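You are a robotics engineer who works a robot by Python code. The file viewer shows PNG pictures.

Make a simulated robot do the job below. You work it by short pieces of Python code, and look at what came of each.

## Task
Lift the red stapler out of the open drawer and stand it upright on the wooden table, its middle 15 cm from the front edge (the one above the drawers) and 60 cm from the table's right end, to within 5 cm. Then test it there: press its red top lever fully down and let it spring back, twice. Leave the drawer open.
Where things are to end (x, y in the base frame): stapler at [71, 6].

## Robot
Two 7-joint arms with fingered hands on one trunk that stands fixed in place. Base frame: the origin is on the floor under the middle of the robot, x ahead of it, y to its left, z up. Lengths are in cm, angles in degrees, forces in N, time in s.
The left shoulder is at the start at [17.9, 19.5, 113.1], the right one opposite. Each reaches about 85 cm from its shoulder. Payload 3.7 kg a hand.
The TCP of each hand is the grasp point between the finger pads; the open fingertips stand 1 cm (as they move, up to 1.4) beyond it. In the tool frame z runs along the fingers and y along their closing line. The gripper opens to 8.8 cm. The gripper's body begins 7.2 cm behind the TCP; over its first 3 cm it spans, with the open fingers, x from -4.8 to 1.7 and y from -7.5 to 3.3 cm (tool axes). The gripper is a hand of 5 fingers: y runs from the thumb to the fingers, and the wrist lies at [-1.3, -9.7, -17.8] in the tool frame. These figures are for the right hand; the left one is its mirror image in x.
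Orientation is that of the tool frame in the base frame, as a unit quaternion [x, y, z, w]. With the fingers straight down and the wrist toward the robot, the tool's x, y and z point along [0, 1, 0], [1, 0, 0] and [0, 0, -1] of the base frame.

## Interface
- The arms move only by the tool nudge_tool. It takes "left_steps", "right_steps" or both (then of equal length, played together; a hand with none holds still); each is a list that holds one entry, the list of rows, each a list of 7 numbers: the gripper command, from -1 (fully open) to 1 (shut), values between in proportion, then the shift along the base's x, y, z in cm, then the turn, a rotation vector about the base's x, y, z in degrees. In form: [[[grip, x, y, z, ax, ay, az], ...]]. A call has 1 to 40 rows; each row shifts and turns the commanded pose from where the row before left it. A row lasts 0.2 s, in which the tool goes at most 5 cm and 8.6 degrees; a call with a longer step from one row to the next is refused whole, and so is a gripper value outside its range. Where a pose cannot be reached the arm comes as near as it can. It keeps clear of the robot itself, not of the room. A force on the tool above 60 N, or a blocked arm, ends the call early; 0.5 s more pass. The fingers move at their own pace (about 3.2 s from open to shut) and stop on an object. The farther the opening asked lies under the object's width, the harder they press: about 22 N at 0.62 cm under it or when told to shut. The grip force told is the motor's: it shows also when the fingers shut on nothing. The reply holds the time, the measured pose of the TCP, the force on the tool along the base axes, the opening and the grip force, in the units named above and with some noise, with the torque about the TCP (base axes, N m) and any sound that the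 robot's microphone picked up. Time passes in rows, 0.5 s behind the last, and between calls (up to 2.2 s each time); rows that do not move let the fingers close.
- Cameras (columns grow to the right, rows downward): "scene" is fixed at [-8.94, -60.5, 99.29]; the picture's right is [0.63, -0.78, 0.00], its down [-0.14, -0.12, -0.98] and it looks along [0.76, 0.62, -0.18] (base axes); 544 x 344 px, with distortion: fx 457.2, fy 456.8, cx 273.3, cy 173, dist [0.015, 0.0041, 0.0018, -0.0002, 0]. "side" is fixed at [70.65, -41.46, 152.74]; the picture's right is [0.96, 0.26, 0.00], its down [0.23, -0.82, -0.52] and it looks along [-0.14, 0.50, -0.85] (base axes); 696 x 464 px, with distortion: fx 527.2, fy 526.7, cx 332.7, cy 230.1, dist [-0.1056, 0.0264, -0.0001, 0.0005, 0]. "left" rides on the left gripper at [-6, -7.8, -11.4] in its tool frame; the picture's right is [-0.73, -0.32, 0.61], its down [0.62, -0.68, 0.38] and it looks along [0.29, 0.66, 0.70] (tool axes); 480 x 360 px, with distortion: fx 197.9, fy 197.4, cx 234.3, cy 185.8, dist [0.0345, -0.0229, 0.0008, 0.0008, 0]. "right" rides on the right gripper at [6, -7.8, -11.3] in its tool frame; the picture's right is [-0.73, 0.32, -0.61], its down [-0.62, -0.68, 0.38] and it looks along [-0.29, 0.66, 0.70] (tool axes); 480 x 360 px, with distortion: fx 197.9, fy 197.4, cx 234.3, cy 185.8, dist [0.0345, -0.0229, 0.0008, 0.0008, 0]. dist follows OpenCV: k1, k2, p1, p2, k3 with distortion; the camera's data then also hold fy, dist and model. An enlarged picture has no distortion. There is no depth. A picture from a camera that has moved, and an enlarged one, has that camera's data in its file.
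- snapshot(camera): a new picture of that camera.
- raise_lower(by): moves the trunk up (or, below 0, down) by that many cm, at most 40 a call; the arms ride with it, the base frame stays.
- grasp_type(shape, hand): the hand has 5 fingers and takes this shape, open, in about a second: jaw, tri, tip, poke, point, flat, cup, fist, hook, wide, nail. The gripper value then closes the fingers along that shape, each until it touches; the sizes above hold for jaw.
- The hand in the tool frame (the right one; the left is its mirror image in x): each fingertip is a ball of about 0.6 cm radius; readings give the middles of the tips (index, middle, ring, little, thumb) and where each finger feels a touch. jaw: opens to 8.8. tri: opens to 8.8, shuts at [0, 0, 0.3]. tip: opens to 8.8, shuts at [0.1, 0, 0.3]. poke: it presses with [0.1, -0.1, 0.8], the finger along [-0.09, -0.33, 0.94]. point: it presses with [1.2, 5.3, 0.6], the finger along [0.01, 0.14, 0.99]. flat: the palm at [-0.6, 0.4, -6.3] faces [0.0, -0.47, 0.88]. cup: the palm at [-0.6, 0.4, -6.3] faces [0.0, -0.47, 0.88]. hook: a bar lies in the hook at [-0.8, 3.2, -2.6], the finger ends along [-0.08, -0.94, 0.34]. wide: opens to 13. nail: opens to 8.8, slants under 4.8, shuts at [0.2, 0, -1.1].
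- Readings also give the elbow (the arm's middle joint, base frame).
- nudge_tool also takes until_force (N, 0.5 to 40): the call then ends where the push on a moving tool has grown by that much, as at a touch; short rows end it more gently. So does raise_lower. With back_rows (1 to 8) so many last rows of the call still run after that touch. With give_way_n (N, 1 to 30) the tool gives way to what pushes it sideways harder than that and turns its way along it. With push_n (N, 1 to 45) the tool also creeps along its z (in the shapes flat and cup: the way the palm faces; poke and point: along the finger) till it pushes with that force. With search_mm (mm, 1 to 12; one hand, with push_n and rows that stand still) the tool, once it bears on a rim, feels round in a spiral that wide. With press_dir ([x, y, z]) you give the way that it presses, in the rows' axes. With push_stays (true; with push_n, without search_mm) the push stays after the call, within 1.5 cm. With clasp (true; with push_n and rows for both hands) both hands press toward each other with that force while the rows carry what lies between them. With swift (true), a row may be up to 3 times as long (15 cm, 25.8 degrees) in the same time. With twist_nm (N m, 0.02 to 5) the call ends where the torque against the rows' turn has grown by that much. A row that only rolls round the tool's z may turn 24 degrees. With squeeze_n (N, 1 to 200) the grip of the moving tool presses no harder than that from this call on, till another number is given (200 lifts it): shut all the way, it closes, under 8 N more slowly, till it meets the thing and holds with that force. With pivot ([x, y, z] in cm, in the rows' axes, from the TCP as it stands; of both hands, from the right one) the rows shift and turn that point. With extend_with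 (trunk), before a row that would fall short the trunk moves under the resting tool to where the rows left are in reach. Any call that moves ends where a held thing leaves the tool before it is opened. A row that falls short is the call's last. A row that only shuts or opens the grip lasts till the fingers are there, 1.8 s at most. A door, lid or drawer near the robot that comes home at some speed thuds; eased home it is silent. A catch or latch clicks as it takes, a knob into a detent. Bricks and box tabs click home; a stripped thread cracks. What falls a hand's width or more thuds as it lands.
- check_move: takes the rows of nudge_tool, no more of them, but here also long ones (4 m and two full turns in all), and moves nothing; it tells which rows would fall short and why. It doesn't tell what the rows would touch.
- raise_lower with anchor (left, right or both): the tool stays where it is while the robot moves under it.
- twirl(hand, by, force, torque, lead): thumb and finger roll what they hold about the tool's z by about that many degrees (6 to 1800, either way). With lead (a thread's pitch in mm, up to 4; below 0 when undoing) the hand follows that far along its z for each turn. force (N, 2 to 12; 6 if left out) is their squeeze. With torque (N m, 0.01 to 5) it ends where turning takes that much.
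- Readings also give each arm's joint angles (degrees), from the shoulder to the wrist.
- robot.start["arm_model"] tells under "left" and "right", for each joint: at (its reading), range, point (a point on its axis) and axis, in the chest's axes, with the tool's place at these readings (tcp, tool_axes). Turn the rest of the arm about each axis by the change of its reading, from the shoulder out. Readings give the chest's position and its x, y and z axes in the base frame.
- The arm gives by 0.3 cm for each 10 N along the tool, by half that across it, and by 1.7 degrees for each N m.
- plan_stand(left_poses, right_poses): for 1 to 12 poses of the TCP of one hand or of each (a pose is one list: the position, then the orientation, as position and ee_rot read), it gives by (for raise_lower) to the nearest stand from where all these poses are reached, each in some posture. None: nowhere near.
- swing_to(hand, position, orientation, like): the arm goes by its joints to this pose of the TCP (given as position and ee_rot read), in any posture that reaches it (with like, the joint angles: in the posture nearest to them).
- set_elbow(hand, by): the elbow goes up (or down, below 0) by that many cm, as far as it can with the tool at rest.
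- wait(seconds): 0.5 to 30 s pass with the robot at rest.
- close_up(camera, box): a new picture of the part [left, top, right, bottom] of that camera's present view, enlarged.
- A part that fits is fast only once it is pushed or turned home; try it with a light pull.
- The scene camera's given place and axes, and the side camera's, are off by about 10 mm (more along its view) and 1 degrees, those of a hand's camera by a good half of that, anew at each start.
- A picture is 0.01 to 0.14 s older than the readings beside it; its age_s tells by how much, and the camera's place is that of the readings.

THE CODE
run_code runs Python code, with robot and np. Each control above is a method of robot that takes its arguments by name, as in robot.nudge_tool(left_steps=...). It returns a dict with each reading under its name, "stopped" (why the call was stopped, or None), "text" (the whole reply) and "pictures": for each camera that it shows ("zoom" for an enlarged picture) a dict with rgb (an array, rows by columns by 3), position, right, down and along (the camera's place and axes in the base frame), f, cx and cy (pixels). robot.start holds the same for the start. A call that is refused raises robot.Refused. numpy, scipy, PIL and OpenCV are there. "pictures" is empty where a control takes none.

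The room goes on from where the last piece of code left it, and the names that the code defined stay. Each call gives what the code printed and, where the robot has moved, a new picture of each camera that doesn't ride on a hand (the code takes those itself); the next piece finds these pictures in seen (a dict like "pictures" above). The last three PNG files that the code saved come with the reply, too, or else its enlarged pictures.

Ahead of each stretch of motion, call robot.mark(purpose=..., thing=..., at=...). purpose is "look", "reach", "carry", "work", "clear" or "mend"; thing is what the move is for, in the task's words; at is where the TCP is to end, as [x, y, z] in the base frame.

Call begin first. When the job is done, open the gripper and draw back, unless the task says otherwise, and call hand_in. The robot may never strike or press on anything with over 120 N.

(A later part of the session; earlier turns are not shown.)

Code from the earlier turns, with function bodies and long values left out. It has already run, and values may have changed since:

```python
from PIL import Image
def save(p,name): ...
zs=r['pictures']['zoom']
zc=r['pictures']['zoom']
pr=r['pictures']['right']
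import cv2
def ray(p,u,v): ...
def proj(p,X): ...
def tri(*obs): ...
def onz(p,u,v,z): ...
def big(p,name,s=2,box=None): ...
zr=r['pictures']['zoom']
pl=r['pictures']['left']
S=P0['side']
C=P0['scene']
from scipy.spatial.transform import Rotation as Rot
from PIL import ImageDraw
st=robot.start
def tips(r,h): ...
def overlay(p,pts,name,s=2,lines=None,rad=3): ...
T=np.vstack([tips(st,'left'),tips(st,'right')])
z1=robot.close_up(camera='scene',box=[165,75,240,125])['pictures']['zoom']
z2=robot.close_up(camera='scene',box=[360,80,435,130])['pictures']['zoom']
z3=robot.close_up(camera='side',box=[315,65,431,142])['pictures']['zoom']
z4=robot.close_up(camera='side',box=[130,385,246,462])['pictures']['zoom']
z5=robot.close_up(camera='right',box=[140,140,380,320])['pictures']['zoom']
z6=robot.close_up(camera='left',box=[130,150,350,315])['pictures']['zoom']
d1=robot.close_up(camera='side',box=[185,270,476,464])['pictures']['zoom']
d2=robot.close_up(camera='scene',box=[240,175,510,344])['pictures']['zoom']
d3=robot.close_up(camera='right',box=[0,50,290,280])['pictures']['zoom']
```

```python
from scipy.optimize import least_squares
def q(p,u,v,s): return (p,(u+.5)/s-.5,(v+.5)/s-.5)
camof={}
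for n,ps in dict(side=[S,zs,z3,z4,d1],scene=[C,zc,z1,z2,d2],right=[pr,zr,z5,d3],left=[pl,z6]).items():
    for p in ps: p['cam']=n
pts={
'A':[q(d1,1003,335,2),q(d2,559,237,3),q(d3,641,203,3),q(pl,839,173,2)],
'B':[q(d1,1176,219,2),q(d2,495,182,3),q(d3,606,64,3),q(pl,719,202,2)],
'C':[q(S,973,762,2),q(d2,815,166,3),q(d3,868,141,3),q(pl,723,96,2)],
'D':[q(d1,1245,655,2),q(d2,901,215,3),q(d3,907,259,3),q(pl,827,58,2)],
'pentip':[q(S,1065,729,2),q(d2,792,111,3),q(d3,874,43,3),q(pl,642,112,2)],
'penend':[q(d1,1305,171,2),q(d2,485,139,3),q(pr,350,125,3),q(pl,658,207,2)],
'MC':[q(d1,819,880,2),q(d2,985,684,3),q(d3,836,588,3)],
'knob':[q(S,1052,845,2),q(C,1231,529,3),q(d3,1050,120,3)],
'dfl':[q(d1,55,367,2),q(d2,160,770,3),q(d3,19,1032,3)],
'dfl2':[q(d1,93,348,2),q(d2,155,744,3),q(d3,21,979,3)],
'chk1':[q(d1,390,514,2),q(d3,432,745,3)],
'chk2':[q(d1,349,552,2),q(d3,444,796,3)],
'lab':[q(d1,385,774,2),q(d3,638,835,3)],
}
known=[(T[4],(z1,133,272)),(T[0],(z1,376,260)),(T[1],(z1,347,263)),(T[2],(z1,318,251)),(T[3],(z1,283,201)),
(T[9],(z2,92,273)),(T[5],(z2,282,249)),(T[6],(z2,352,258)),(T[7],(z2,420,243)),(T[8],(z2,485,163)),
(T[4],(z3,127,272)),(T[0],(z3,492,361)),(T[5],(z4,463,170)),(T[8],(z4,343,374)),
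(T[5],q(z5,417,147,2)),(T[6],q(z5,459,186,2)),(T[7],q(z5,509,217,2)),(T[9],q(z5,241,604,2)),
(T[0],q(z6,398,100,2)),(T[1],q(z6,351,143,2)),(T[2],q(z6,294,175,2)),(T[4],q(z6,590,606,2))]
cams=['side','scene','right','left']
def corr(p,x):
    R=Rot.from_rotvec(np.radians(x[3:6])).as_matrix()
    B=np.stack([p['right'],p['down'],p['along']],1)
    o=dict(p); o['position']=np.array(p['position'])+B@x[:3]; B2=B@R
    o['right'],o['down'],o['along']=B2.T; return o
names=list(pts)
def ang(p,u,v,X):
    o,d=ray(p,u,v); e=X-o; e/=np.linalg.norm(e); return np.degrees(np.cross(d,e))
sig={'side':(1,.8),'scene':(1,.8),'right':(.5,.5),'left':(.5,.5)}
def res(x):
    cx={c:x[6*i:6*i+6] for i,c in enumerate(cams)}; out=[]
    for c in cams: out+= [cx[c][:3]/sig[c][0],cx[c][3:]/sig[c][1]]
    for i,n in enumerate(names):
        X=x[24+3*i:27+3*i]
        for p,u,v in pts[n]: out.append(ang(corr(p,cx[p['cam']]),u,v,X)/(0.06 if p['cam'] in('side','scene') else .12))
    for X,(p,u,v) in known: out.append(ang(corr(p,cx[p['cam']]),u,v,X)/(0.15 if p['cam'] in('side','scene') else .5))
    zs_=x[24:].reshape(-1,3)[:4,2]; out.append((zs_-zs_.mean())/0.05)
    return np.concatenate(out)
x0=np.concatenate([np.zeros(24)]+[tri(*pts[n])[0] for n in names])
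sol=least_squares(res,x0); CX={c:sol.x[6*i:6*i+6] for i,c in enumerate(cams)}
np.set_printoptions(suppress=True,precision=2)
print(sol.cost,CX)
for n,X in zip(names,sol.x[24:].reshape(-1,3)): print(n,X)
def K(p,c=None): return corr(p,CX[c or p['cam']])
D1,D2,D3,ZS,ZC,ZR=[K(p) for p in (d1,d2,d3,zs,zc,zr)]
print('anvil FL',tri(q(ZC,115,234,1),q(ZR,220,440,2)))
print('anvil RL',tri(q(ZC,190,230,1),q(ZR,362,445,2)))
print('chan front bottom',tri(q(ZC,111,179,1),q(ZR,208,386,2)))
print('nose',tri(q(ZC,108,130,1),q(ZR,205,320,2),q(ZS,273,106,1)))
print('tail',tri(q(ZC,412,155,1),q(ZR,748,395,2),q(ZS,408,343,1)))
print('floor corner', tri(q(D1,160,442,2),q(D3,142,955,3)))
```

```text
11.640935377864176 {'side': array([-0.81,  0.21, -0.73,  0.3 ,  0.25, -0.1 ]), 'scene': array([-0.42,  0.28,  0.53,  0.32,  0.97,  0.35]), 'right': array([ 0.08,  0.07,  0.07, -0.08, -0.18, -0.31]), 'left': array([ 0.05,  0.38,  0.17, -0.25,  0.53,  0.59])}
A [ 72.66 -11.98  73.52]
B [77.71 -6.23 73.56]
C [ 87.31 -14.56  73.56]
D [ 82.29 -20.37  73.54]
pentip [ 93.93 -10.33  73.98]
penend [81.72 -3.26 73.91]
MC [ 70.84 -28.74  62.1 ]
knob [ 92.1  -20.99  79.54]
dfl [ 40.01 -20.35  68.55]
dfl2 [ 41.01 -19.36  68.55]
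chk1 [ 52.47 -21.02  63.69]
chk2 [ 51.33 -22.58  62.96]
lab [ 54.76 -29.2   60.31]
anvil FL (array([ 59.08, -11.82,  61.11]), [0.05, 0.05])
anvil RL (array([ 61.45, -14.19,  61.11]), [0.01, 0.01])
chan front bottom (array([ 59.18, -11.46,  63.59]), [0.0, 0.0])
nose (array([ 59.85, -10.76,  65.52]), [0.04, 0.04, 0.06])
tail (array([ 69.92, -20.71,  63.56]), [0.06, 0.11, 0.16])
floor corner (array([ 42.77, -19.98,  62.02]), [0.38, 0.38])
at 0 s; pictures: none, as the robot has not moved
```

```python
def rect(p,o,a,b,ra,rb,ppc=50,name=None,step=1):
    o,a,b=map(np.array,(o,a,b))
    A=np.arange(ra[0],ra[1],1/ppc);B=np.arange(rb[1],rb[0],-1/ppc)
    G=o+A[None,:,None]*a+B[:,None,None]*b
    X=G.reshape(-1,3)-p['position']
    if 'dist' in p: uv=np.vstack([proj(p,g) for g in G])
    else:
        zz=X@p['along']; uv=np.stack([X@p['right']/zz*p['f']+p['cx'],X@p['down']/zz*p['f']+p['cy']],1)
    uv=uv.reshape(len(B),len(A),2).astype(np.float32)
    im=cv2.remap(p['rgb'],uv[...,0],uv[...,1],cv2.INTER_CUBIC)
    im=(255*(im/255.)**0.65).astype(np.uint8)
    im=Image.fromarray(im);d=ImageDraw.Draw(im,'RGBA')
    for t in range(int(np.ceil(ra[0])),int(ra[1])+1):
        if t%step: continue
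        u=(t-ra[0])*ppc; d.line([u,0,u,im.height],fill=(0,255,255,70)); d.text((u+2,2),str(t),fill=(255,255,0))
    for t in range(int(np.ceil(rb[0])),int(rb[1])+1):
        if t%step: continue
        v=(rb[1]-t)*ppc; d.line([0,v,im.width,v],fill=(0,255,255,70)); d.text((2,v+2),str(t),fill=(255,255,0))
    if name: im.save(name)
    return im
th=np.radians(-45); ua=np.array([np.cos(th),np.sin(th),0]); ub=np.array([-np.sin(th),np.cos(th),0]); Z=np.array([0,0,1.])
c0=np.array([64.85,-15.7,0])
i1=rect(ZC,c0,ua,Z,(-10,10),(58,68)); i2=rect(ZC,c0-1.8*ub,ua,Z,(-10,10),(58,68))
Image.fromarray(np.vstack([i1,i2])).save('a.png')
i1=rect(ZS,c0+65*Z,ua,ub,(-10,10),(-4,4)); i2=rect(ZR,c0+65*Z,ua,ub,(-10,10),(-4,4)); i3=rect(ZS,c0+60.5*Z,ua,ub,(-10,10),(-4,4)); i4=rect(ZR,c0+60.5*Z,ua,ub,(-10,10),(-4,4))
Image.fromarray(np.vstack([i1,i2,i3,i4])).save('b.png')
rect(K(S),c0+73.5*Z,ua,ub,(-50,40),(-30,50),ppc=14,name='c.png',step=5)
t=np.array([71,6,0])-c0; print(t@ua,t@ub)
```

```text
-10.995510447450807 19.692923856045354
at 0 s; pictures: a.png, b.png, c.png
```

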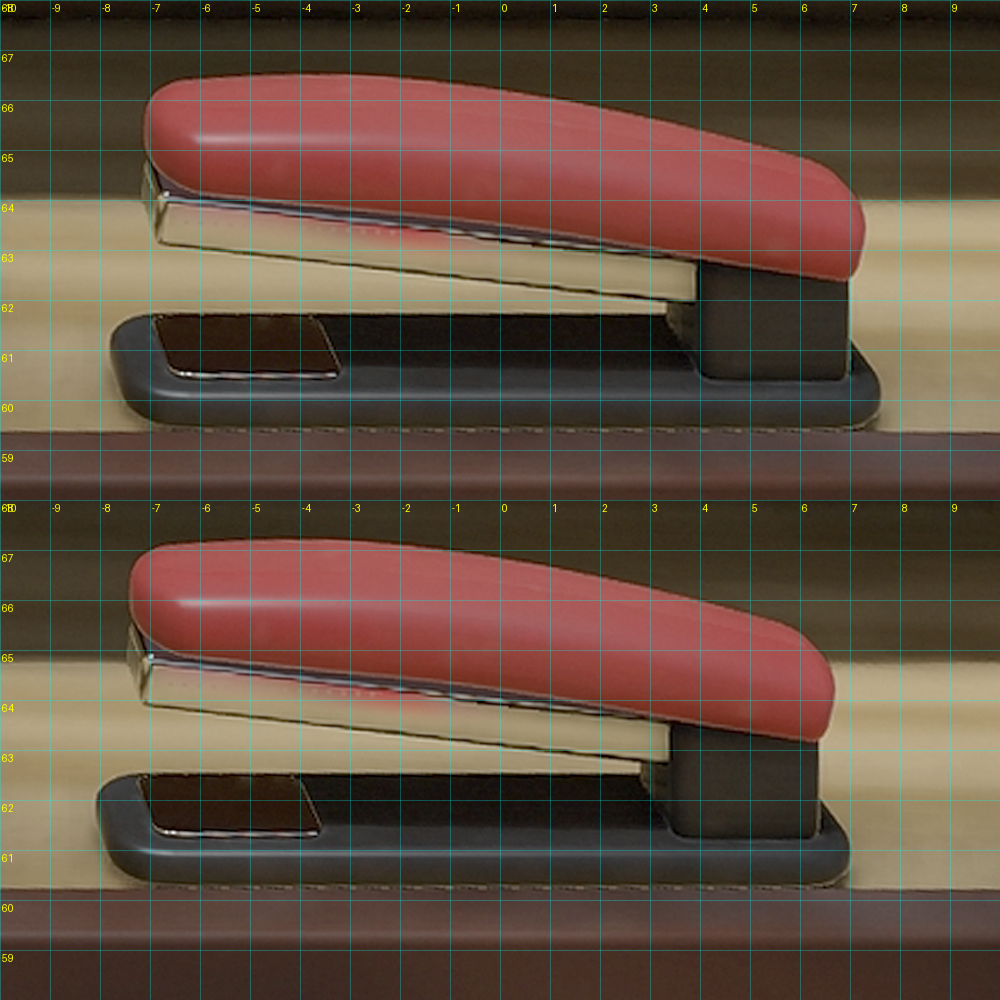

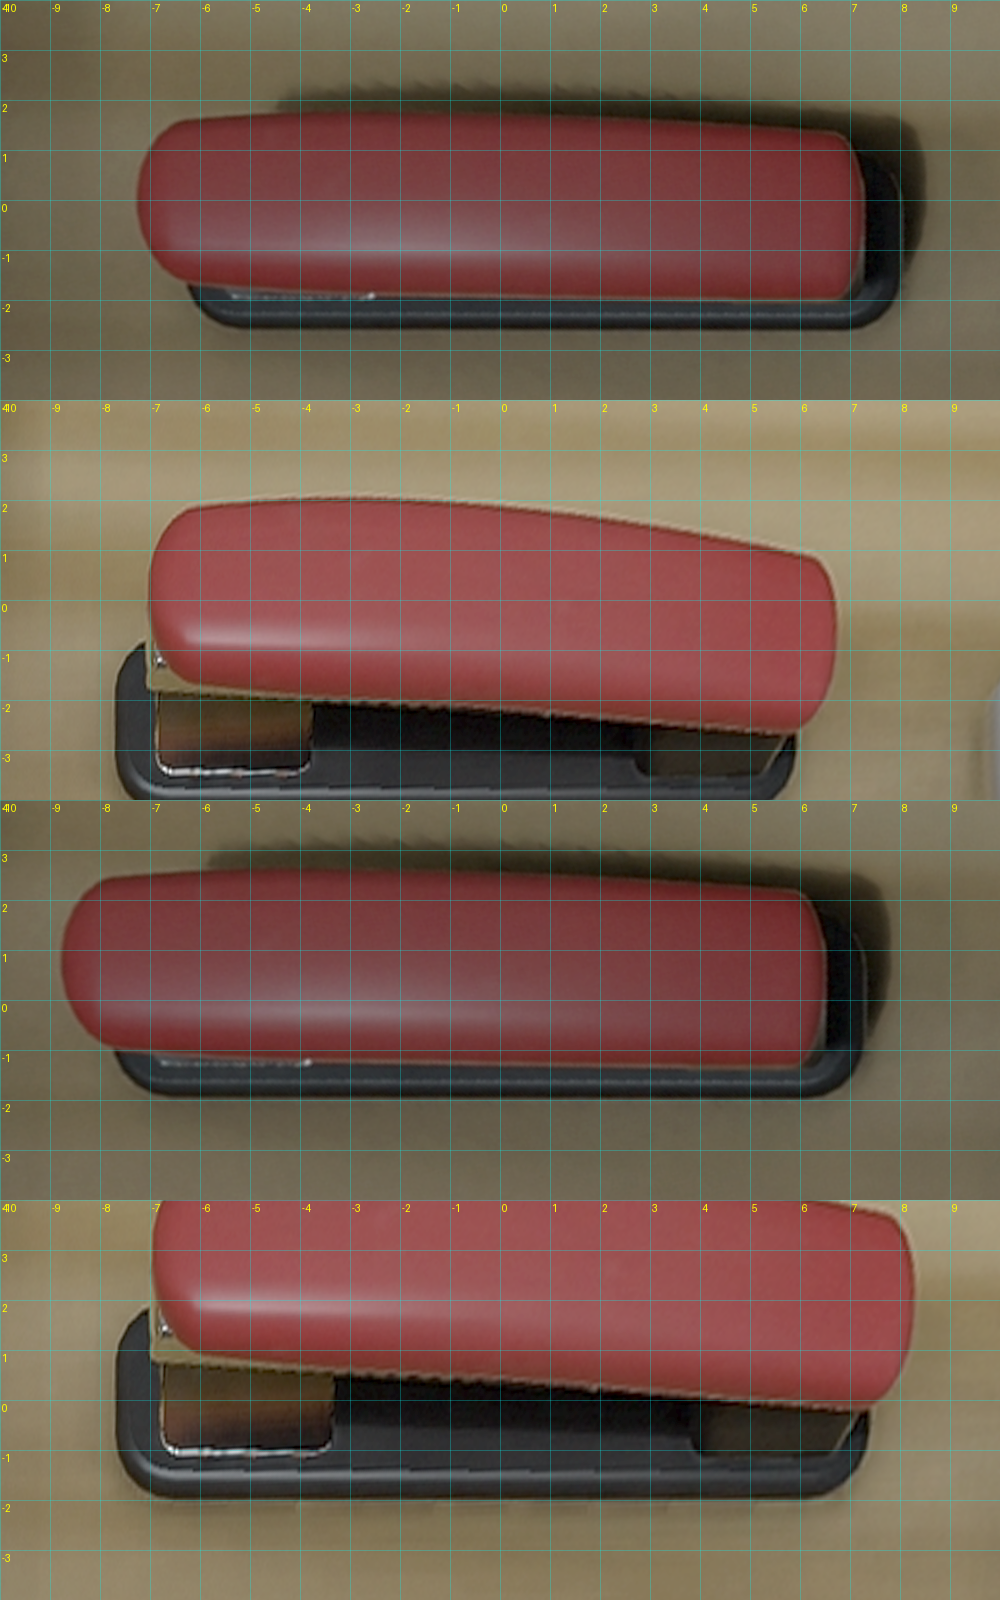

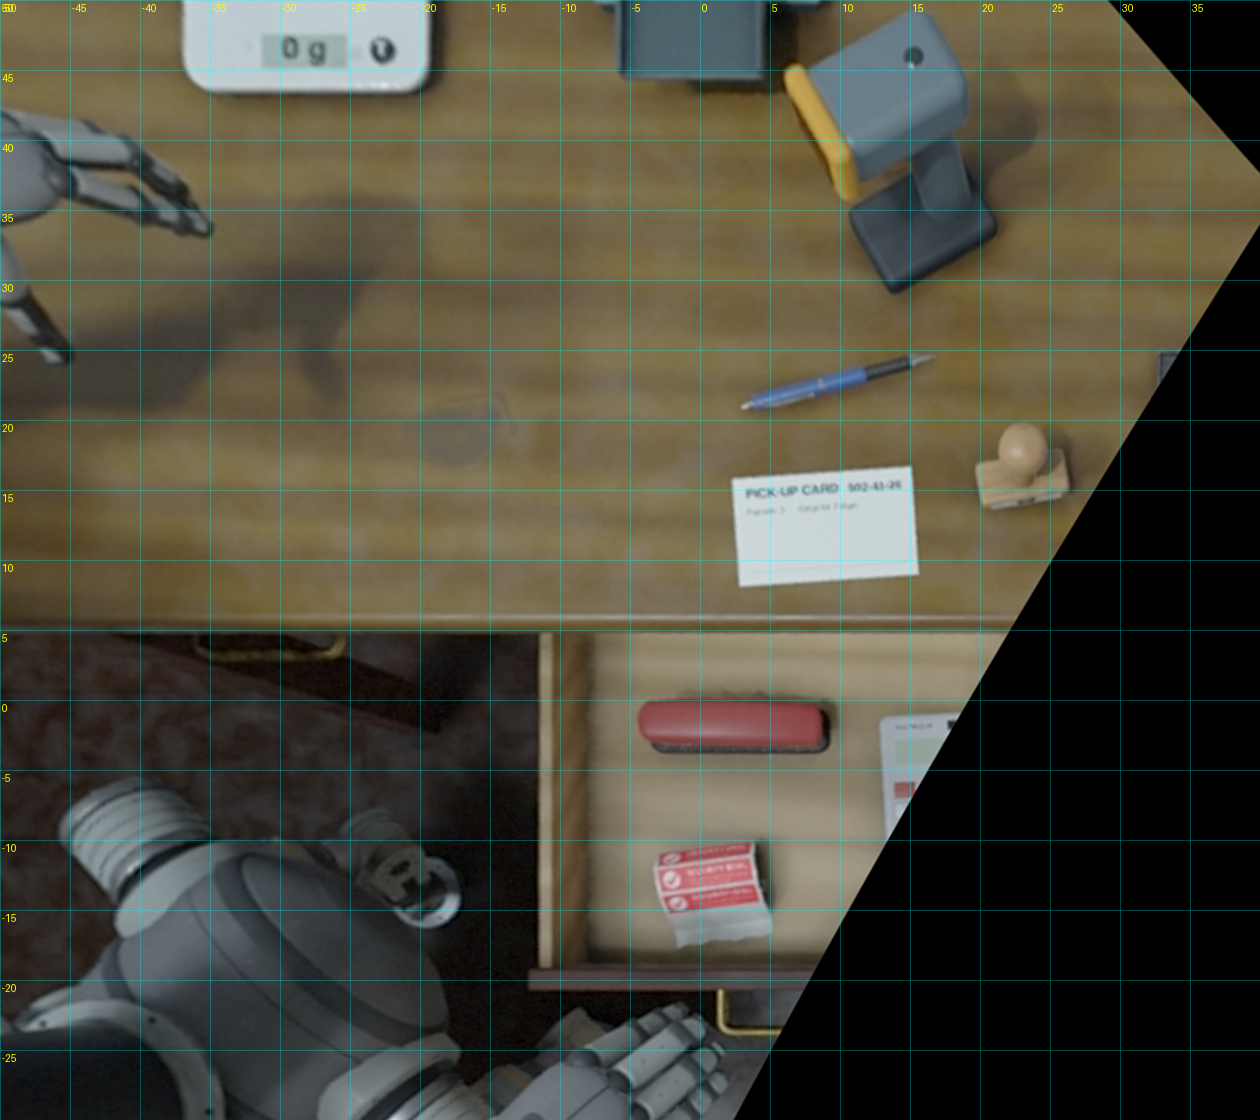

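```python
def loc(X): X=np.array(X,float)-c0; return np.array([X@ua,X@ub,X@Z]).round(2)
def W(a,b,z): return c0+a*ua+b*ub+z*Z
def totool(r,h,X): return Rot.from_quat(r[h+'_ee_rot']).inv().apply(np.array(X)-r[h+'_position']).round(2)
Z1,Z3=K(z1),K(z3)
for n,a,b in [('MCP',(325,45),(420,155)),('PIP',(364,160),(453,284)),('DIP',(380,224),(474,342)),('thIP',(163,213),(137,246)),('thMCP',(172,118),(178,172))]:
    X,e=tri((Z1,*a),(Z3,*b)); print(n,totool(st,'left',X),e)
# table edge: lines of sight in the (ub,z) plane
def sight(p,u,v):
    o,d=ray(p,u,v); o=loc(o); d=np.array([d@ua,d@ub,d[2]])
    return [(z,(o+d*(z-o[2])/d[2]).round(2)[:2]) for z in (73.5,72.5,70.5,70)]
print('side',sight(*q(D1,762,132,2)),sight(*q(D1,1262,915,2)))
print('left',sight(*q(K(pl),888,300,2)),sight(*q(K(pl),886,100,2)))
print('right',sight(*q(D3,600,297,3)),sight(*q(D3,150,207,3)))
print('scene lower',sight(*q(D2,560,340,3)))
print('right end',loc(onz(*q(D3,1200,115,3),73)),loc(onz(*q(D3,1275,300,3),73)))
print('label',loc([52.47,-21.02,63.69]),loc(tri(q(D1,428,463,2),q(D3,386,708,3))[0]),loc(tri(q(D1,549,631,2),q(D3,606,671,3))[0]))
R0=Rot.from_quat([0.70711,0.70711,0,0])
def ori(yaw,lean=0,pitch=0):
    # lean>0: fingers point toward the table; pitch>0: tail side lower
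    return Rot.from_rotvec(np.radians(pitch)*ub)*Rot.from_rotvec(np.radians(lean)*ua)*Rot.from_euler('z',yaw,degrees=True)*R0
print(ori(45,5,7).as_matrix().T@np.stack([ua,ub,Z],1))
poses=[list(W(0,0,64.3))+list(ori(45,5,7).as_quat()),[71,6,77.8]+list(ori(45,5,7).as_quat()),[67.5,9.5,76]+list(ori(45).as_quat())]
print(robot.plan_stand(right_poses=[[float(x) for x in p] for p in poses]))
```

```text
MCP [-0.86  2.48 -6.65] [0.01, 0.01]
PIP [-1.23  3.73 -3.04] [0.0, 0.0]
DIP [-1.1   4.47 -1.01] [0.03, 0.03]
thIP [-0.81 -4.5  -1.63] [0.08, 0.08]
thMCP [-0.53 -3.61 -4.35] [0.07, 0.07]
side [(73.5, array([-7.75,  4.81])), (72.5, array([-8.12,  5.06])), (70.5, array([-8.88,  5.56])), (70, array([-9.07,  5.69]))] [(73.5, array([22.1 ,  4.92])), (72.5, array([22.09,  5.17])), (70.5, array([22.09,  5.68])), (70, array([22.08,  5.8 ]))]
left [(73.5, array([-8.06,  5.62])), (72.5, array([-7.5 ,  5.54])), (70.5, array([-6.38,  5.36])), (70, array([-6.1 ,  5.32]))] [(73.5, array([8.99, 5.5 ])), (72.5, array([10.09,  5.41])), (70.5, array([12.28,  5.23])), (70, array([12.83,  5.18]))]
right [(73.5, array([0.77, 2.64])), (72.5, array([1.03, 3.49])), (70.5, array([1.54, 5.18])), (70, array([1.67, 5.61]))] [(73.5, array([-11.5 ,   2.82])), (72.5, array([-11.61,   3.68])), (70.5, array([-11.83,   5.38])), (70, array([-11.89,   5.81]))]
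scene lower [(73.5, array([-0.09, -3.67])), (72.5, array([ 0.73, -0.54])), (70.5, array([2.37, 5.73])), (70, array([2.77, 7.29]))]
right end [48.92 34.45 73.  ] [49.56 15.56 73.  ]
label [ -4.99 -12.52  63.69] [ -6.29 -10.44  62.64] [ 1.47 -9.35 62.67]
[[-0.99 -0.    0.12]
 [ 0.01  1.    0.09]
 [-0.12  0.09 -0.99]]
{'stopped': None, 'text': 'by: -10.0', 'by': -10.0, 'pictures': {}}
at 0 s; pictures: scene, side
```

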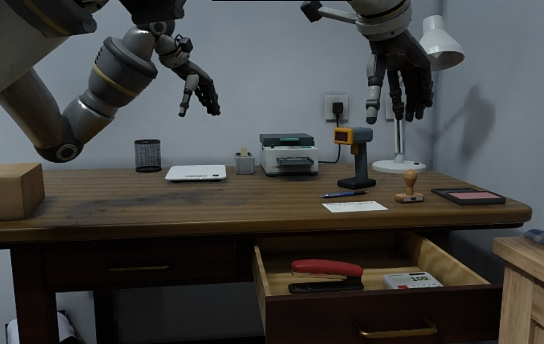

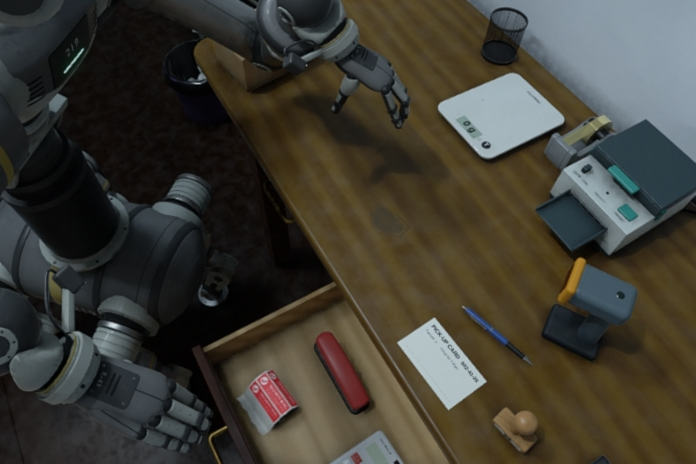

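```python
from scipy.spatial.transform import Slerp
def rows_via(p0,R_0,wps):
    rows=[];p=np.array(p0,float);R=R_0
    for g,pn,Rn in wps:
        rows.append([float(g)]+[float(x) for x in np.array(pn)-p]+[float(x) for x in (Rn*R.inv()).as_rotvec(degrees=True)]); p=np.array(pn,float);R=Rn
    return rows
pS=np.array(st['right_position']);RS=Rot.from_quat(st['right_ee_rot'])
for lean,pitch in [(0,0),(5,7),(10,7),(5,0),(10,0)]:
    Rg=ori(45,lean,pitch)
    wps=[(-.3,W(0,-2,78),Rg),(-.3,W(0,0,64.3),Rg),(1,W(0,-2,82),Rg),(1,[71,6,82],Rg),(1,[71,6,77.8],Rg),(1,[67.5,9.5,81],ori(45)),(1,[67.5,9.5,75],ori(45))]
    print(lean,pitch,robot.check_move(right_steps=[rows_via(pS,RS,wps)])['text'])
for p in poses: print(robot.plan_stand(right_poses=[[float(x) for x in p]])['text'])
```

```text
0 0 every row is in reach
right fingertips at the last pose, as now bent (base frame): [[70.6, 13.3, 74.8], [71.7, 12.3, 74.7], [72.7, 11.3, 75.0], [73.5, 10.3, 76.6], [64.0, 5.9, 74.9]]
5 7 every row is in reach
right fingertips at the last pose, as now bent (base frame): [[70.6, 13.3, 74.8], [71.7, 12.3, 74.7], [72.7, 11.3, 75.0], [73.5, 10.3, 76.6], [64.0, 5.9, 74.9]]
10 7 every row is in reach
right fingertips at the last pose, as now bent (base frame): [[70.6, 13.3, 74.8], [71.7, 12.3, 74.7], [72.7, 11.3, 75.0], [73.5, 10.3, 76.6], [64.0, 5.9, 74.9]]
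5 0 every row is in reach
right fingertips at the last pose, as now bent (base frame): [[70.6, 13.3, 74.8], [71.7, 12.3, 74.7], [72.7, 11.3, 75.0], [73.5, 10.3, 76.6], [64.0, 5.9, 74.9]]
10 0 every row is in reach
right fingertips at the last pose, as now bent (base frame): [[70.6, 13.3, 74.8], [71.7, 12.3, 74.7], [72.7, 11.3, 75.0], [73.5, 10.3, 76.6], [64.0, 5.9, 74.9]]
by: -10.0
by: -10.0
by: -10.0
at 0 s; pictures: scene, side
```

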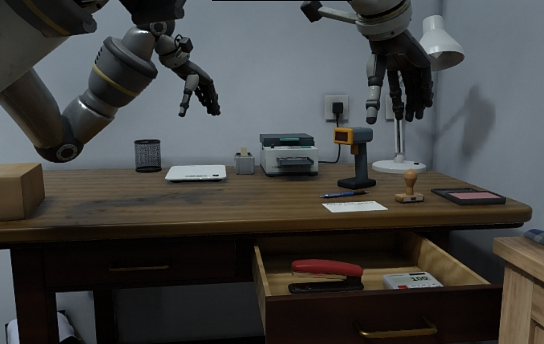

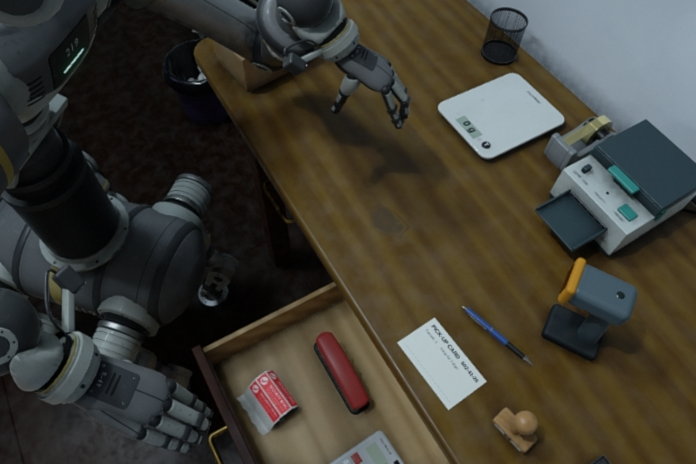

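```python
KS,KC=K(S),K(C)
b1=tri(q(KS,497,185,2),q(KC,75,657,3)); b2=tri(q(KS,490,122,2),q(KC,62,527,3)); print(b1,b2,onz(*q(KC,135,595,3),73.5))
print(loc(b1[0]),loc(onz(*q(KC,135,595,3),73.5)),loc(st['left_elbow']),proj(KC,st['left_elbow'])*3)
e=robot.close_up(camera='scene',box=[0,110,180,230])['pictures']['zoom']; big(e,'a.png',2)
e=robot.close_up(camera='side',box=[150,0,350,133])['pictures']['zoom']; big(e,'b.png',1)
```

```text
(array([30.73, 34.19, 73.69]), [0.08, 0.08]) (array([30.95, 34.4 , 82.36]), [0.26, 0.26]) [42.37 50.18 73.5 ]
[-59.4   11.15  73.69] [-62.48  30.69  73.5 ] [-52.84  14.5   89.19] [[176.12 418.88]]
at 0 s; pictures: a.png, b.png
```

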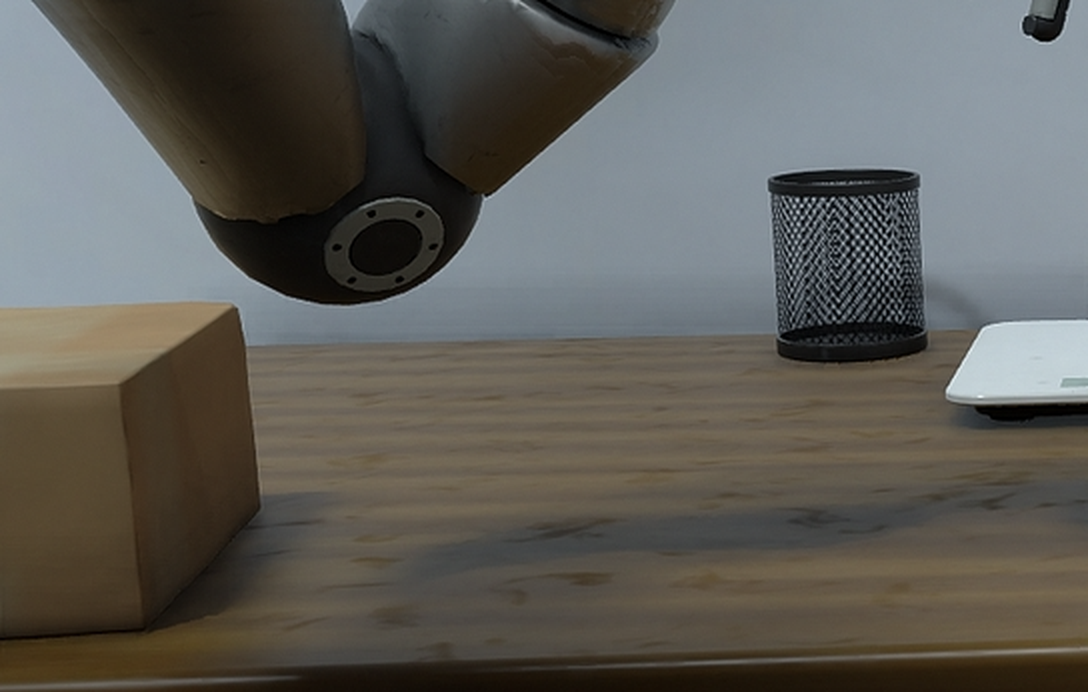

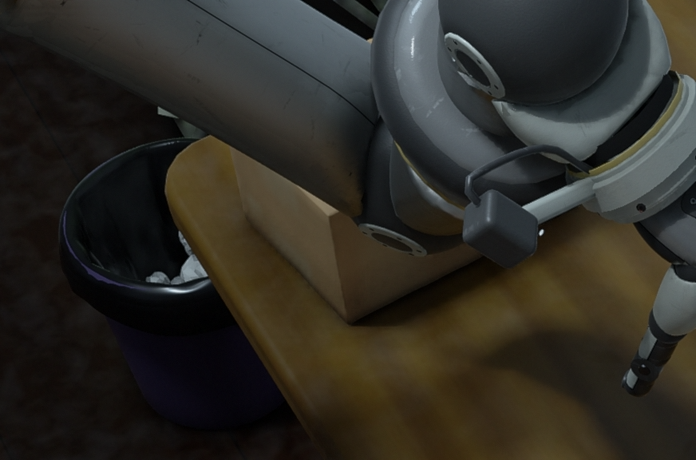

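```python
from math import comb
def ease(n,ramp=0.3):
    t=(np.arange(n)+.5)/n; v=np.minimum(1,np.minimum(t,1-t)/ramp); s=np.cumsum(v); return s/s[-1]
def bez(P,s):
    P=np.array(P,float);k=len(P)-1;t=np.linspace(0,1,400)
    B=sum(comb(k,i)*((t**i)*(1-t)**(k-i))[:,None]*P[i] for i in range(k+1))
    L=np.r_[0,np.cumsum(np.linalg.norm(np.diff(B,axis=0),axis=1))]
    return np.stack([np.interp(s*L[-1],L,B[:,j]) for j in range(3)],1)
cmd={'p':pS.copy(),'R':RS}
def plan(ctrl,R1,g,n,rfrac=1.0):
    s=ease(n); Pp=bez([cmd['p']]+list(ctrl),s); sl=Slerp([0,1],Rot.concatenate([cmd['R'],R1]))
    return rows_via(cmd['p'],cmd['R'],[(g,Pp[i],sl(min(1,s[i]/rfrac))) for i in range(n)]),Pp
def show(r):
    print('stopped',r['stopped'],'t',r['time_s'],'loc',loc(r['right_position']))
    print('\n'.join(l for l in r['text'].split('\n') if not l.startswith('left_') or l.startswith(('left_elbow','left_position'))))
def go(ctrl,R1,g,n,rfrac=1.0,**kw):
    rows,_=plan(ctrl,R1,g,n,rfrac)
    r=robot.nudge_tool(right_steps=[rows],**kw)
    if r['stopped'] is None: cmd['p']=np.array(ctrl[-1],float);cmd['R']=R1
    else: cmd['p']=np.array(r['right_position']);cmd['R']=Rot.from_quat(r['right_ee_rot'])
    show(r); return r
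Rg=ori(45,2,7)
ctrl=[W(0,-3,90),W(0,-1.2,75.5)]
rows,Pp=plan(ctrl,Rg,-.27,14,.9)
ck=robot.check_move(right_steps=[rows])['text']; print(ck)
if ck.startswith('every row'):
    robot.mark(purpose='reach',thing='red stapler',at=[float(x) for x in W(0,0,64.4)])
    r=r1=go(ctrl,Rg,-.27,14,.9)
    h1=robot.close_up(camera='right',box=[40,130,300,330])['pictures']['zoom']; H1=K(h1,'right')
    base=[W(a,b,60.6) for a,b in [(-7.65,-1.9),(7.35,-1.9),(7.35,1.9),(-7.65,1.9),(-7.65,-1.9)]]
    overlay(H1,[[59.08,-11.82,61.11],[61.45,-14.19,61.11],[59.18,-11.46,63.59]],'a.png',2,lines=[base,[W(-12,5.3,70.6),W(12,5.3,70.6)]])
    l1=robot.close_up(camera='left',box=[380,0,480,190])['pictures']['zoom']; big(l1,'b.png',2)
    s1=robot.close_up(camera='side',box=[230,270,440,440])['pictures']['zoom']; big(s1,'c.png',1)
```

```text
every row is in reach
right fingertips at the last pose, as now bent (base frame): [[67.2, -12.8, 75.5], [68.2, -13.7, 75.3], [69.2, -14.7, 75.4], [70.1, -15.9, 76.8], [60.5, -20.1, 75.2]]
stopped None t 3.3 loc [-0.09 -1.29 75.5 ]
time_s: 3.3
left_position: [60.31, 14.3, 94.29]
left_elbow: [37.93, 31.88, 88.8]
right_position: [63.87, -16.55, 75.5]
right_ee_rot: [0.383, 0.922, 0.04, -0.048]
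right_wrist_force: [0.7, 0.1, 0.5]
right_moment: [-0.01, 0.01, 0.01]
right_grip_width: 5.74
right_grasp_force: 0.1
right_shape: jaw
right_fingertips: [[0.5, 3.38, 0.39], [-0.93, 3.46, 0.29], [-2.24, 3.57, -0.04], [-3.5, 3.61, -1.19], [0.01, -3.45, 0.29]]
right_joint angles: [-50.3, 141.3, 29.5, 98.6, 55.3, 2.6, 49.8]
right_elbow: [44.8, -39.12, 116.98]
right joints allow a turn about the tool's z of: [90.0, -70.0]
trunk travel left (down, up): [-15.4, 26.1]
chest position: [16.2, 0.03, 113.85]
chest axes: [[0.8984, 0.0, -0.4392], [0.0, 1.0, 0.0], [0.4392, 0.0, 0.8984]]
at 3 s; pictures: scene, side, a.png, b.png, c.png
```

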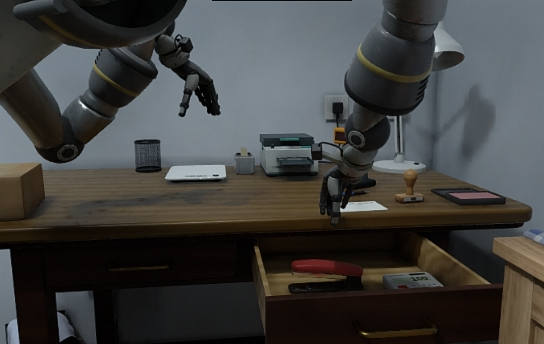

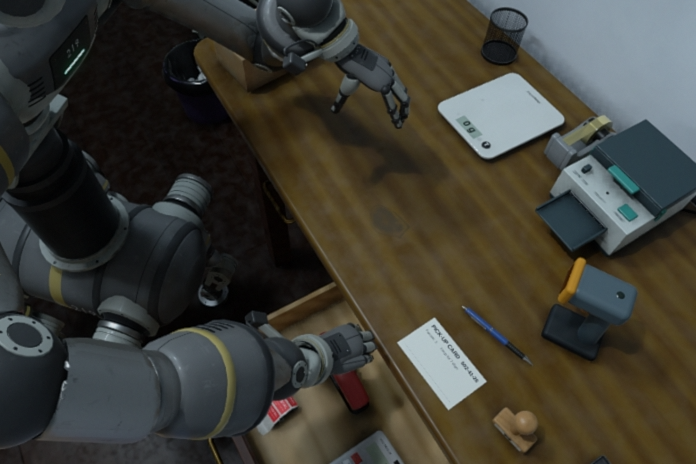

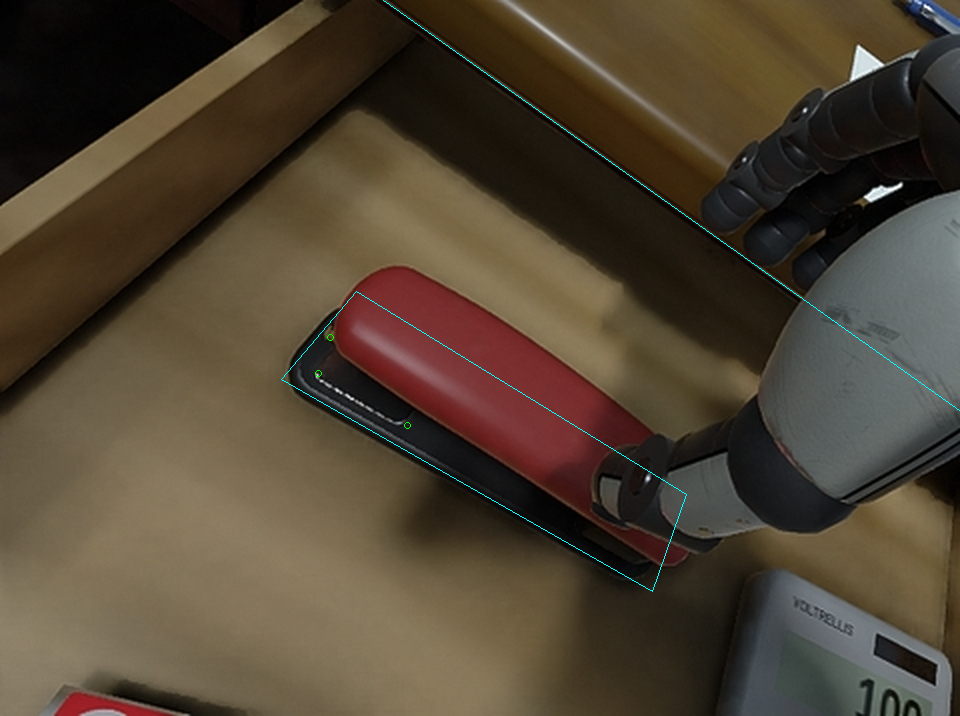

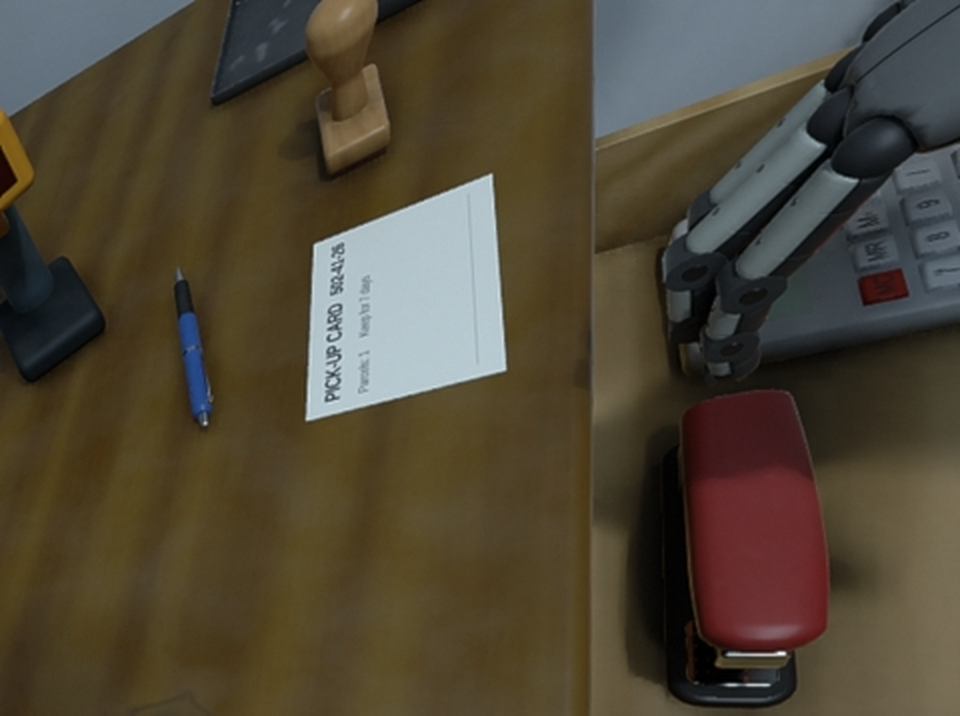

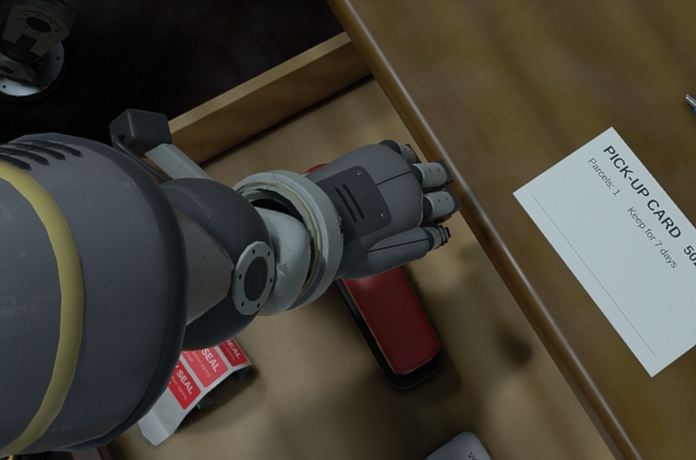

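```python
L1=K(l1,'left')
def ona(p,u,v,a):
    o,d=ray(p,u,v); return loc(o+d*(a-(o-c0)@ua)/(d@ua))
print('finger outer',ona(*q(L1,662,270,2),1.8),ona(*q(L1,662,270,2),3.0),'edge',ona(*q(L1,594,270,2),8))
print('cap',ona(*q(L1,683,520,2),0),ona(*q(L1,822,520,2),0),ona(*q(L1,686,560,2),-3),ona(*q(L1,828,560,2),-3))
print([loc(t) for t in tips(r,'right')], proj(L1,tips(r,'right'))*2)
print(loc(tri(q(L1,790,667,2),q(H1,328,338,2),q(ZC,111,179,1))[0]))
print(loc(onz(*q(L1,666,670,2),60.6)),loc(onz(*q(L1,797,670,2),60.6)),loc(onz(*q(L1,688,580,2),65)),loc(onz(*q(L1,830,580,2),65)))
rows,Pp=plan([W(0,-0.4,71),W(0,-0.4,69),W(0,-0.4,64.45)],Rg,-.27,10)
print(robot.check_move(right_steps=[rows])['text'])
```

```text
finger outer [ 1.8   4.23 78.01] [ 3.    4.05 76.83] edge [ 8.    5.42 72.9 ]
cap [-0.    1.77 64.51] [ 0.   -2.32 63.46] [-3.    1.97 66.  ] [-3.   -1.92 65.21]
[array([-0.62,  2.1 , 75.3 ]), array([ 0.81,  2.17, 75.23]), array([ 2.15,  2.27, 75.4 ]), array([ 3.54,  2.27, 76.4 ]), array([-0.15, -4.73, 75.09])] [[ 739.22  361.86]
 [ 733.11  332.12]
 [ 728.29  300.35]
 [ 734.19  248.22]
 [1114.71  282.24]]
[-7.05 -1.11 63.63]
[-5.87  1.84 60.6 ] [-5.85 -1.99 60.6 ] [-3.45  1.77 65.  ] [-3.81 -1.97 65.  ]
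right hand would fall short: row 8, 9 (row 8: joint 1, 2 at its end (1 is at the shoulder); short by 0.9 cm and 0.0 degrees; another posture of the arm reaches the last pose; with extend_with the robot looks for a place from which the rows are in reach)
right fingertips at the last pose, as now bent (base frame): [[66.6, -13.3, 64.3], [67.6, -14.3, 64.2], [68.7, -15.2, 64.3], [69.7, -16.1, 65.3], [62.2, -18.4, 64.1]]
at 3 s; pictures: scene, side
```

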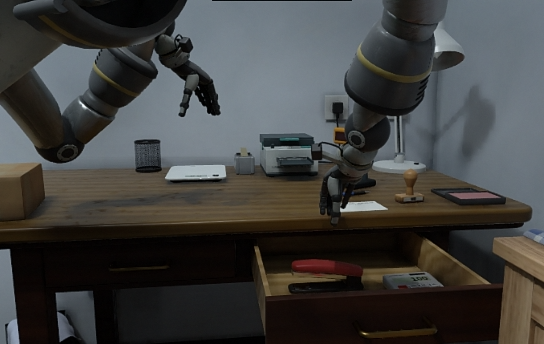

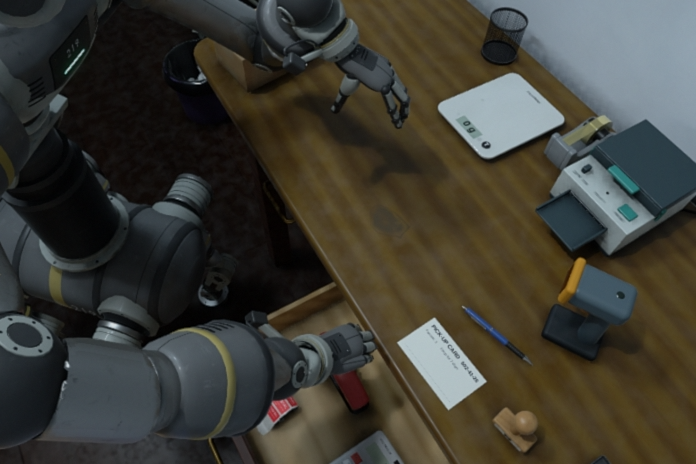

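```python
for n in (10,14,18,25,40):
  for Rx,nm in [(Rg,'2,7'),(ori(45,5,7),'5,7')]:
    rows,Pp=plan([W(0,-1.3,68),W(0,-1.2,66.5),W(0,-0.1,64.45)],Rx,-.27,n)
    print(n,nm,robot.check_move(right_steps=[rows])['text'].split('\n')[0][:170])
print(robot.check_move(right_steps=[rows_via(cmd['p'],cmd['R'],[(-.27,W(0,-.1,64.45),Rg)])])['text'])
print(robot.check_move(right_steps=[rows_via(cmd['p'],cmd['R'],[(-.27,W(0,-.1,z),Rg) for z in np.arange(75,60,-.5)])])['text'])
print(r['left_joint angles'])
```

```text
10 2,7 right hand would fall short: row 8, 9 (row 8: joint 1, 2 at its end (1 is at the shoulder); short by 0.8 cm and 0.0 degrees; another posture of the arm reaches the last p
10 5,7 right hand would fall short: row 8, 9 (row 8: joint 1, 2 at its end (1 is at the shoulder); short by 0.8 cm and 0.0 degrees; another posture of the arm reaches the last p
14 2,7 right hand would fall short: row 11, 12, 13 (row 11: joint 1, 2 at its end (1 is at the shoulder); short by 0.6 cm and 0.0 degrees; another posture of the arm reaches the
14 5,7 right hand would fall short: row 11, 12, 13 (row 11: joint 1, 2 at its end (1 is at the shoulder); short by 0.6 cm and 0.0 degrees; another posture of the arm reaches the
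18 2,7 right hand would fall short: row 14, 15, 16 (row 14: joint 1, 2 at its end (1 is at the shoulder); short by 0.5 cm and 0.0 degrees; another posture of the arm reaches the
18 5,7 right hand would fall short: row 14, 15, 16 (row 14: joint 1, 2 at its end (1 is at the shoulder); short by 0.5 cm and 0.0 degrees; another posture of the arm reaches the
25 2,7 right hand would fall short: row 19, 20, 21, 22, 24 (row 19: joint 1, 2 at its end (1 is at the shoulder); short by 0.3 cm and 0.0 degrees; another posture of the arm rea
25 5,7 right hand would fall short: row 19, 20, 21, 22, 24 (row 19: joint 1, 2 at its end (1 is at the shoulder); short by 0.3 cm and 0.0 degrees; another posture of the arm rea
40 2,7 right hand would fall short: row 31, 35 (row 31: joint 1, 2 at its end (1 is at the shoulder); short by 0.5 cm and 0.0 degrees; another posture of the arm reaches the las
40 5,7 right hand would fall short: row 31, 35 (row 31: joint 1, 2 at its end (1 is at the shoulder); short by 0.5 cm and 0.0 degrees; another posture of the arm reaches the las
right hand would fall short: row 1 (row 1: joint 1, 2 at its end (1 is at the shoulder); short by 2.1 cm and 0.0 degrees; another posture of the arm reaches the last pose; with extend_with the robot looks for a place from which the rows are in reach)
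right fingertips at the last pose, as now bent (base frame): [[66.8, -13.1, 64.2], [67.9, -14.0, 64.2], [68.9, -15.0, 64.3], [69.9, -15.9, 65.3], [62.4, -18.2, 64.1]]
right hand would fall short: row 19, 20, 21, 22, 23, 24, 25, 26, 27, 28, 29, 30 (row 19: joint 1, 2 at its end (1 is at the shoulder); short by 0.6 cm and 0.0 degrees; another posture of the arm reaches the last pose; with extend_with the robot looks for a place from which the rows are in reach)
right fingertips at the last pose, as now bent (base frame): [[66.8, -13.1, 60.3], [67.9, -14.0, 60.2], [68.9, -15.0, 60.4], [69.9, -15.9, 61.3], [62.4, -18.2, 60.1]]
[60.8, 23.7, -23.5, 129.3, 22.9, -115.4, 36.5]
at 3 s; pictures: scene, side
```

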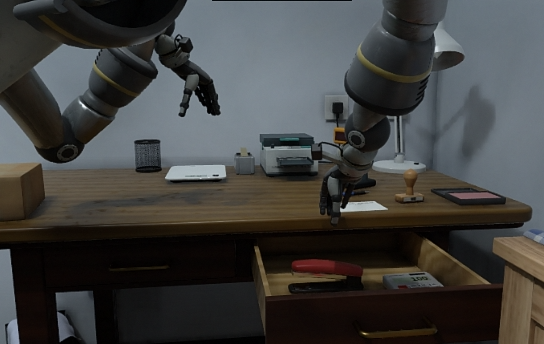

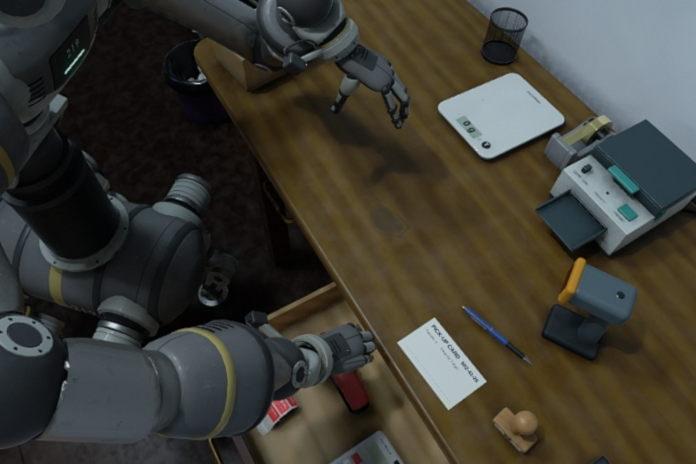

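```python
robot.mark(purpose='reach',thing='red stapler',at=[float(x) for x in W(0,-0.1,64.45)])
r=robot.raise_lower(by=-3.5); show(r); print(r['left_joint angles'],r['left_ee_rot'])
cmd['p']=cmd['p']-3.5*Z
print(loc(cmd['p']),(Rot.from_quat(r['right_ee_rot'])*Rg.inv()).as_rotvec(degrees=True))
rows,Pp=plan([W(0,-1.3,68),W(0,-1.2,66.5),W(0,-0.1,64.45)],Rg,-.27,10)
print(robot.check_move(right_steps=[rows])['text']); print([loc(p) for p in Pp])
```

```text
stopped None t 4.4 loc [ 0.02 -1.2  72.09]
time_s: 4.4
left_position: [60.41, 14.15, 90.88]
left_elbow: [40.55, 35.67, 87.55]
right_position: [64.02, -16.56, 72.09]
right_ee_rot: [0.383, 0.922, 0.039, -0.049]
right_wrist_force: [0.3, 0.7, 0.3]
right_moment: [0.02, 0.03, 0.01]
right_grip_width: 5.74
right_grasp_force: 0.1
right_shape: jaw
right_fingertips: [[0.5, 3.38, 0.39], [-0.93, 3.46, 0.29], [-2.24, 3.57, -0.04], [-3.5, 3.61, -1.19], [0.01, -3.45, 0.29]]
right_joint angles: [-45.3, 134.6, 34.5, 105.1, 50.7, -4.0, 49.0]
right_elbow: [45.46, -42.23, 112.08]
trunk travel left (down, up): [-11.9, 29.6]
chest position: [19.21, 0.07, 110.31]
chest axes: [[0.8419, -0.0001, -0.5396], [0.0, 1.0, -0.0001], [0.5396, 0.0001, 0.8419]]
[69.6, 31.5, -29.3, 135.3, 30.0, -115.1, 47.2] [0.708, 0.707, 0.002, 0.001]
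[-0.  -1.2 72. ] [-0.08 -0.06  0.01]
every row is in reach
right fingertips at the last pose, as now bent (base frame): [[66.8, -13.1, 64.3], [67.9, -14.0, 64.2], [68.9, -15.0, 64.3], [69.9, -15.9, 65.3], [62.4, -18.2, 64.1]]
[array([-0.  , -1.2 , 71.82]), array([ 0.  , -1.22, 71.26]), array([ 0.  , -1.23, 70.34]), array([ 0.  , -1.22, 69.24]), array([ 0.  , -1.17, 68.13]), array([-0.  , -1.03, 67.04]), array([ 0.  , -0.76, 65.97]), array([ 0.  , -0.43, 65.11]), array([-0.  , -0.19, 64.61]), array([-0.  , -0.1 , 64.45])]
at 4 s; pictures: scene, side
```

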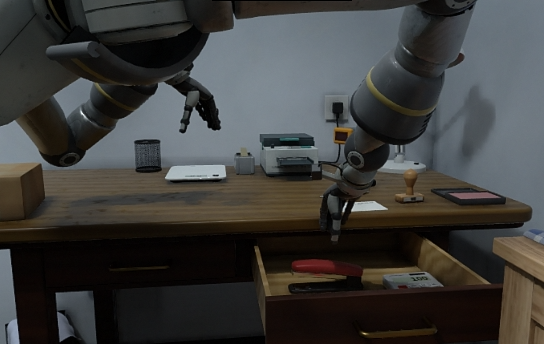

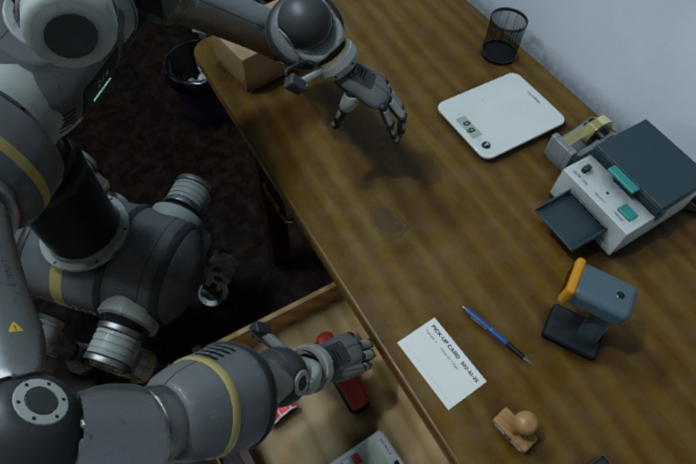

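```python
r=r2=go([W(0,-1.15,68),W(0,-0.9,66.5),W(0,-0.05,64.45)],Rg,-.27,10,until_force=6)
print([loc(t) for t in tips(r,'right')])
h2=robot.close_up(camera='right',box=[60,90,340,330])['pictures']['zoom']; big(h2,'a.png',2)
l2=robot.close_up(camera='left',box=[410,30,480,190])['pictures']['zoom']; big(l2,'b.png',2)
c2=robot.close_up(camera='scene',box=[270,220,390,305])['pictures']['zoom']; big(c2,'c.png',2)
```

```text
stopped None t 8.2 loc [ 0.04  0.08 64.4 ]
time_s: 8.2
left_position: [60.34, 14.19, 90.74]
left_elbow: [40.24, 35.81, 87.46]
right_position: [64.93, -15.67, 64.4]
right_ee_rot: [0.383, 0.922, 0.038, -0.05]
right_wrist_force: [-0.5, 0.8, -0.1]
right_moment: [-0.01, -0.01, 0.02]
right_grip_width: 5.74
right_grasp_force: 0.1
right_shape: jaw
right_fingertips: [[0.5, 3.38, 0.39], [-0.93, 3.46, 0.29], [-2.24, 3.57, -0.04], [-3.5, 3.61, -1.19], [0.01, -3.45, 0.29]]
right_joint angles: [-62.6, 137.2, 45.0, 93.4, 46.1, -3.2, 47.6]
right_elbow: [46.32, -40.41, 104.75]
right joints allow a turn about the tool's z of: [0.0, -50.0]
trunk travel left (down, up): [-11.9, 29.6]
chest position: [19.25, 0.06, 110.3]
chest axes: [[0.8416, 0.0, -0.5402], [0.0, 1.0, 0.0], [0.5402, 0.0, 0.8416]]
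[array([-0.49,  3.47, 64.18]), array([ 0.94,  3.55, 64.11]), array([ 2.28,  3.64, 64.28]), array([ 3.67,  3.65, 65.27]), array([-0.02, -3.36, 64.  ])]
at 8 s; pictures: scene, side, a.png, b.png, c.png
```

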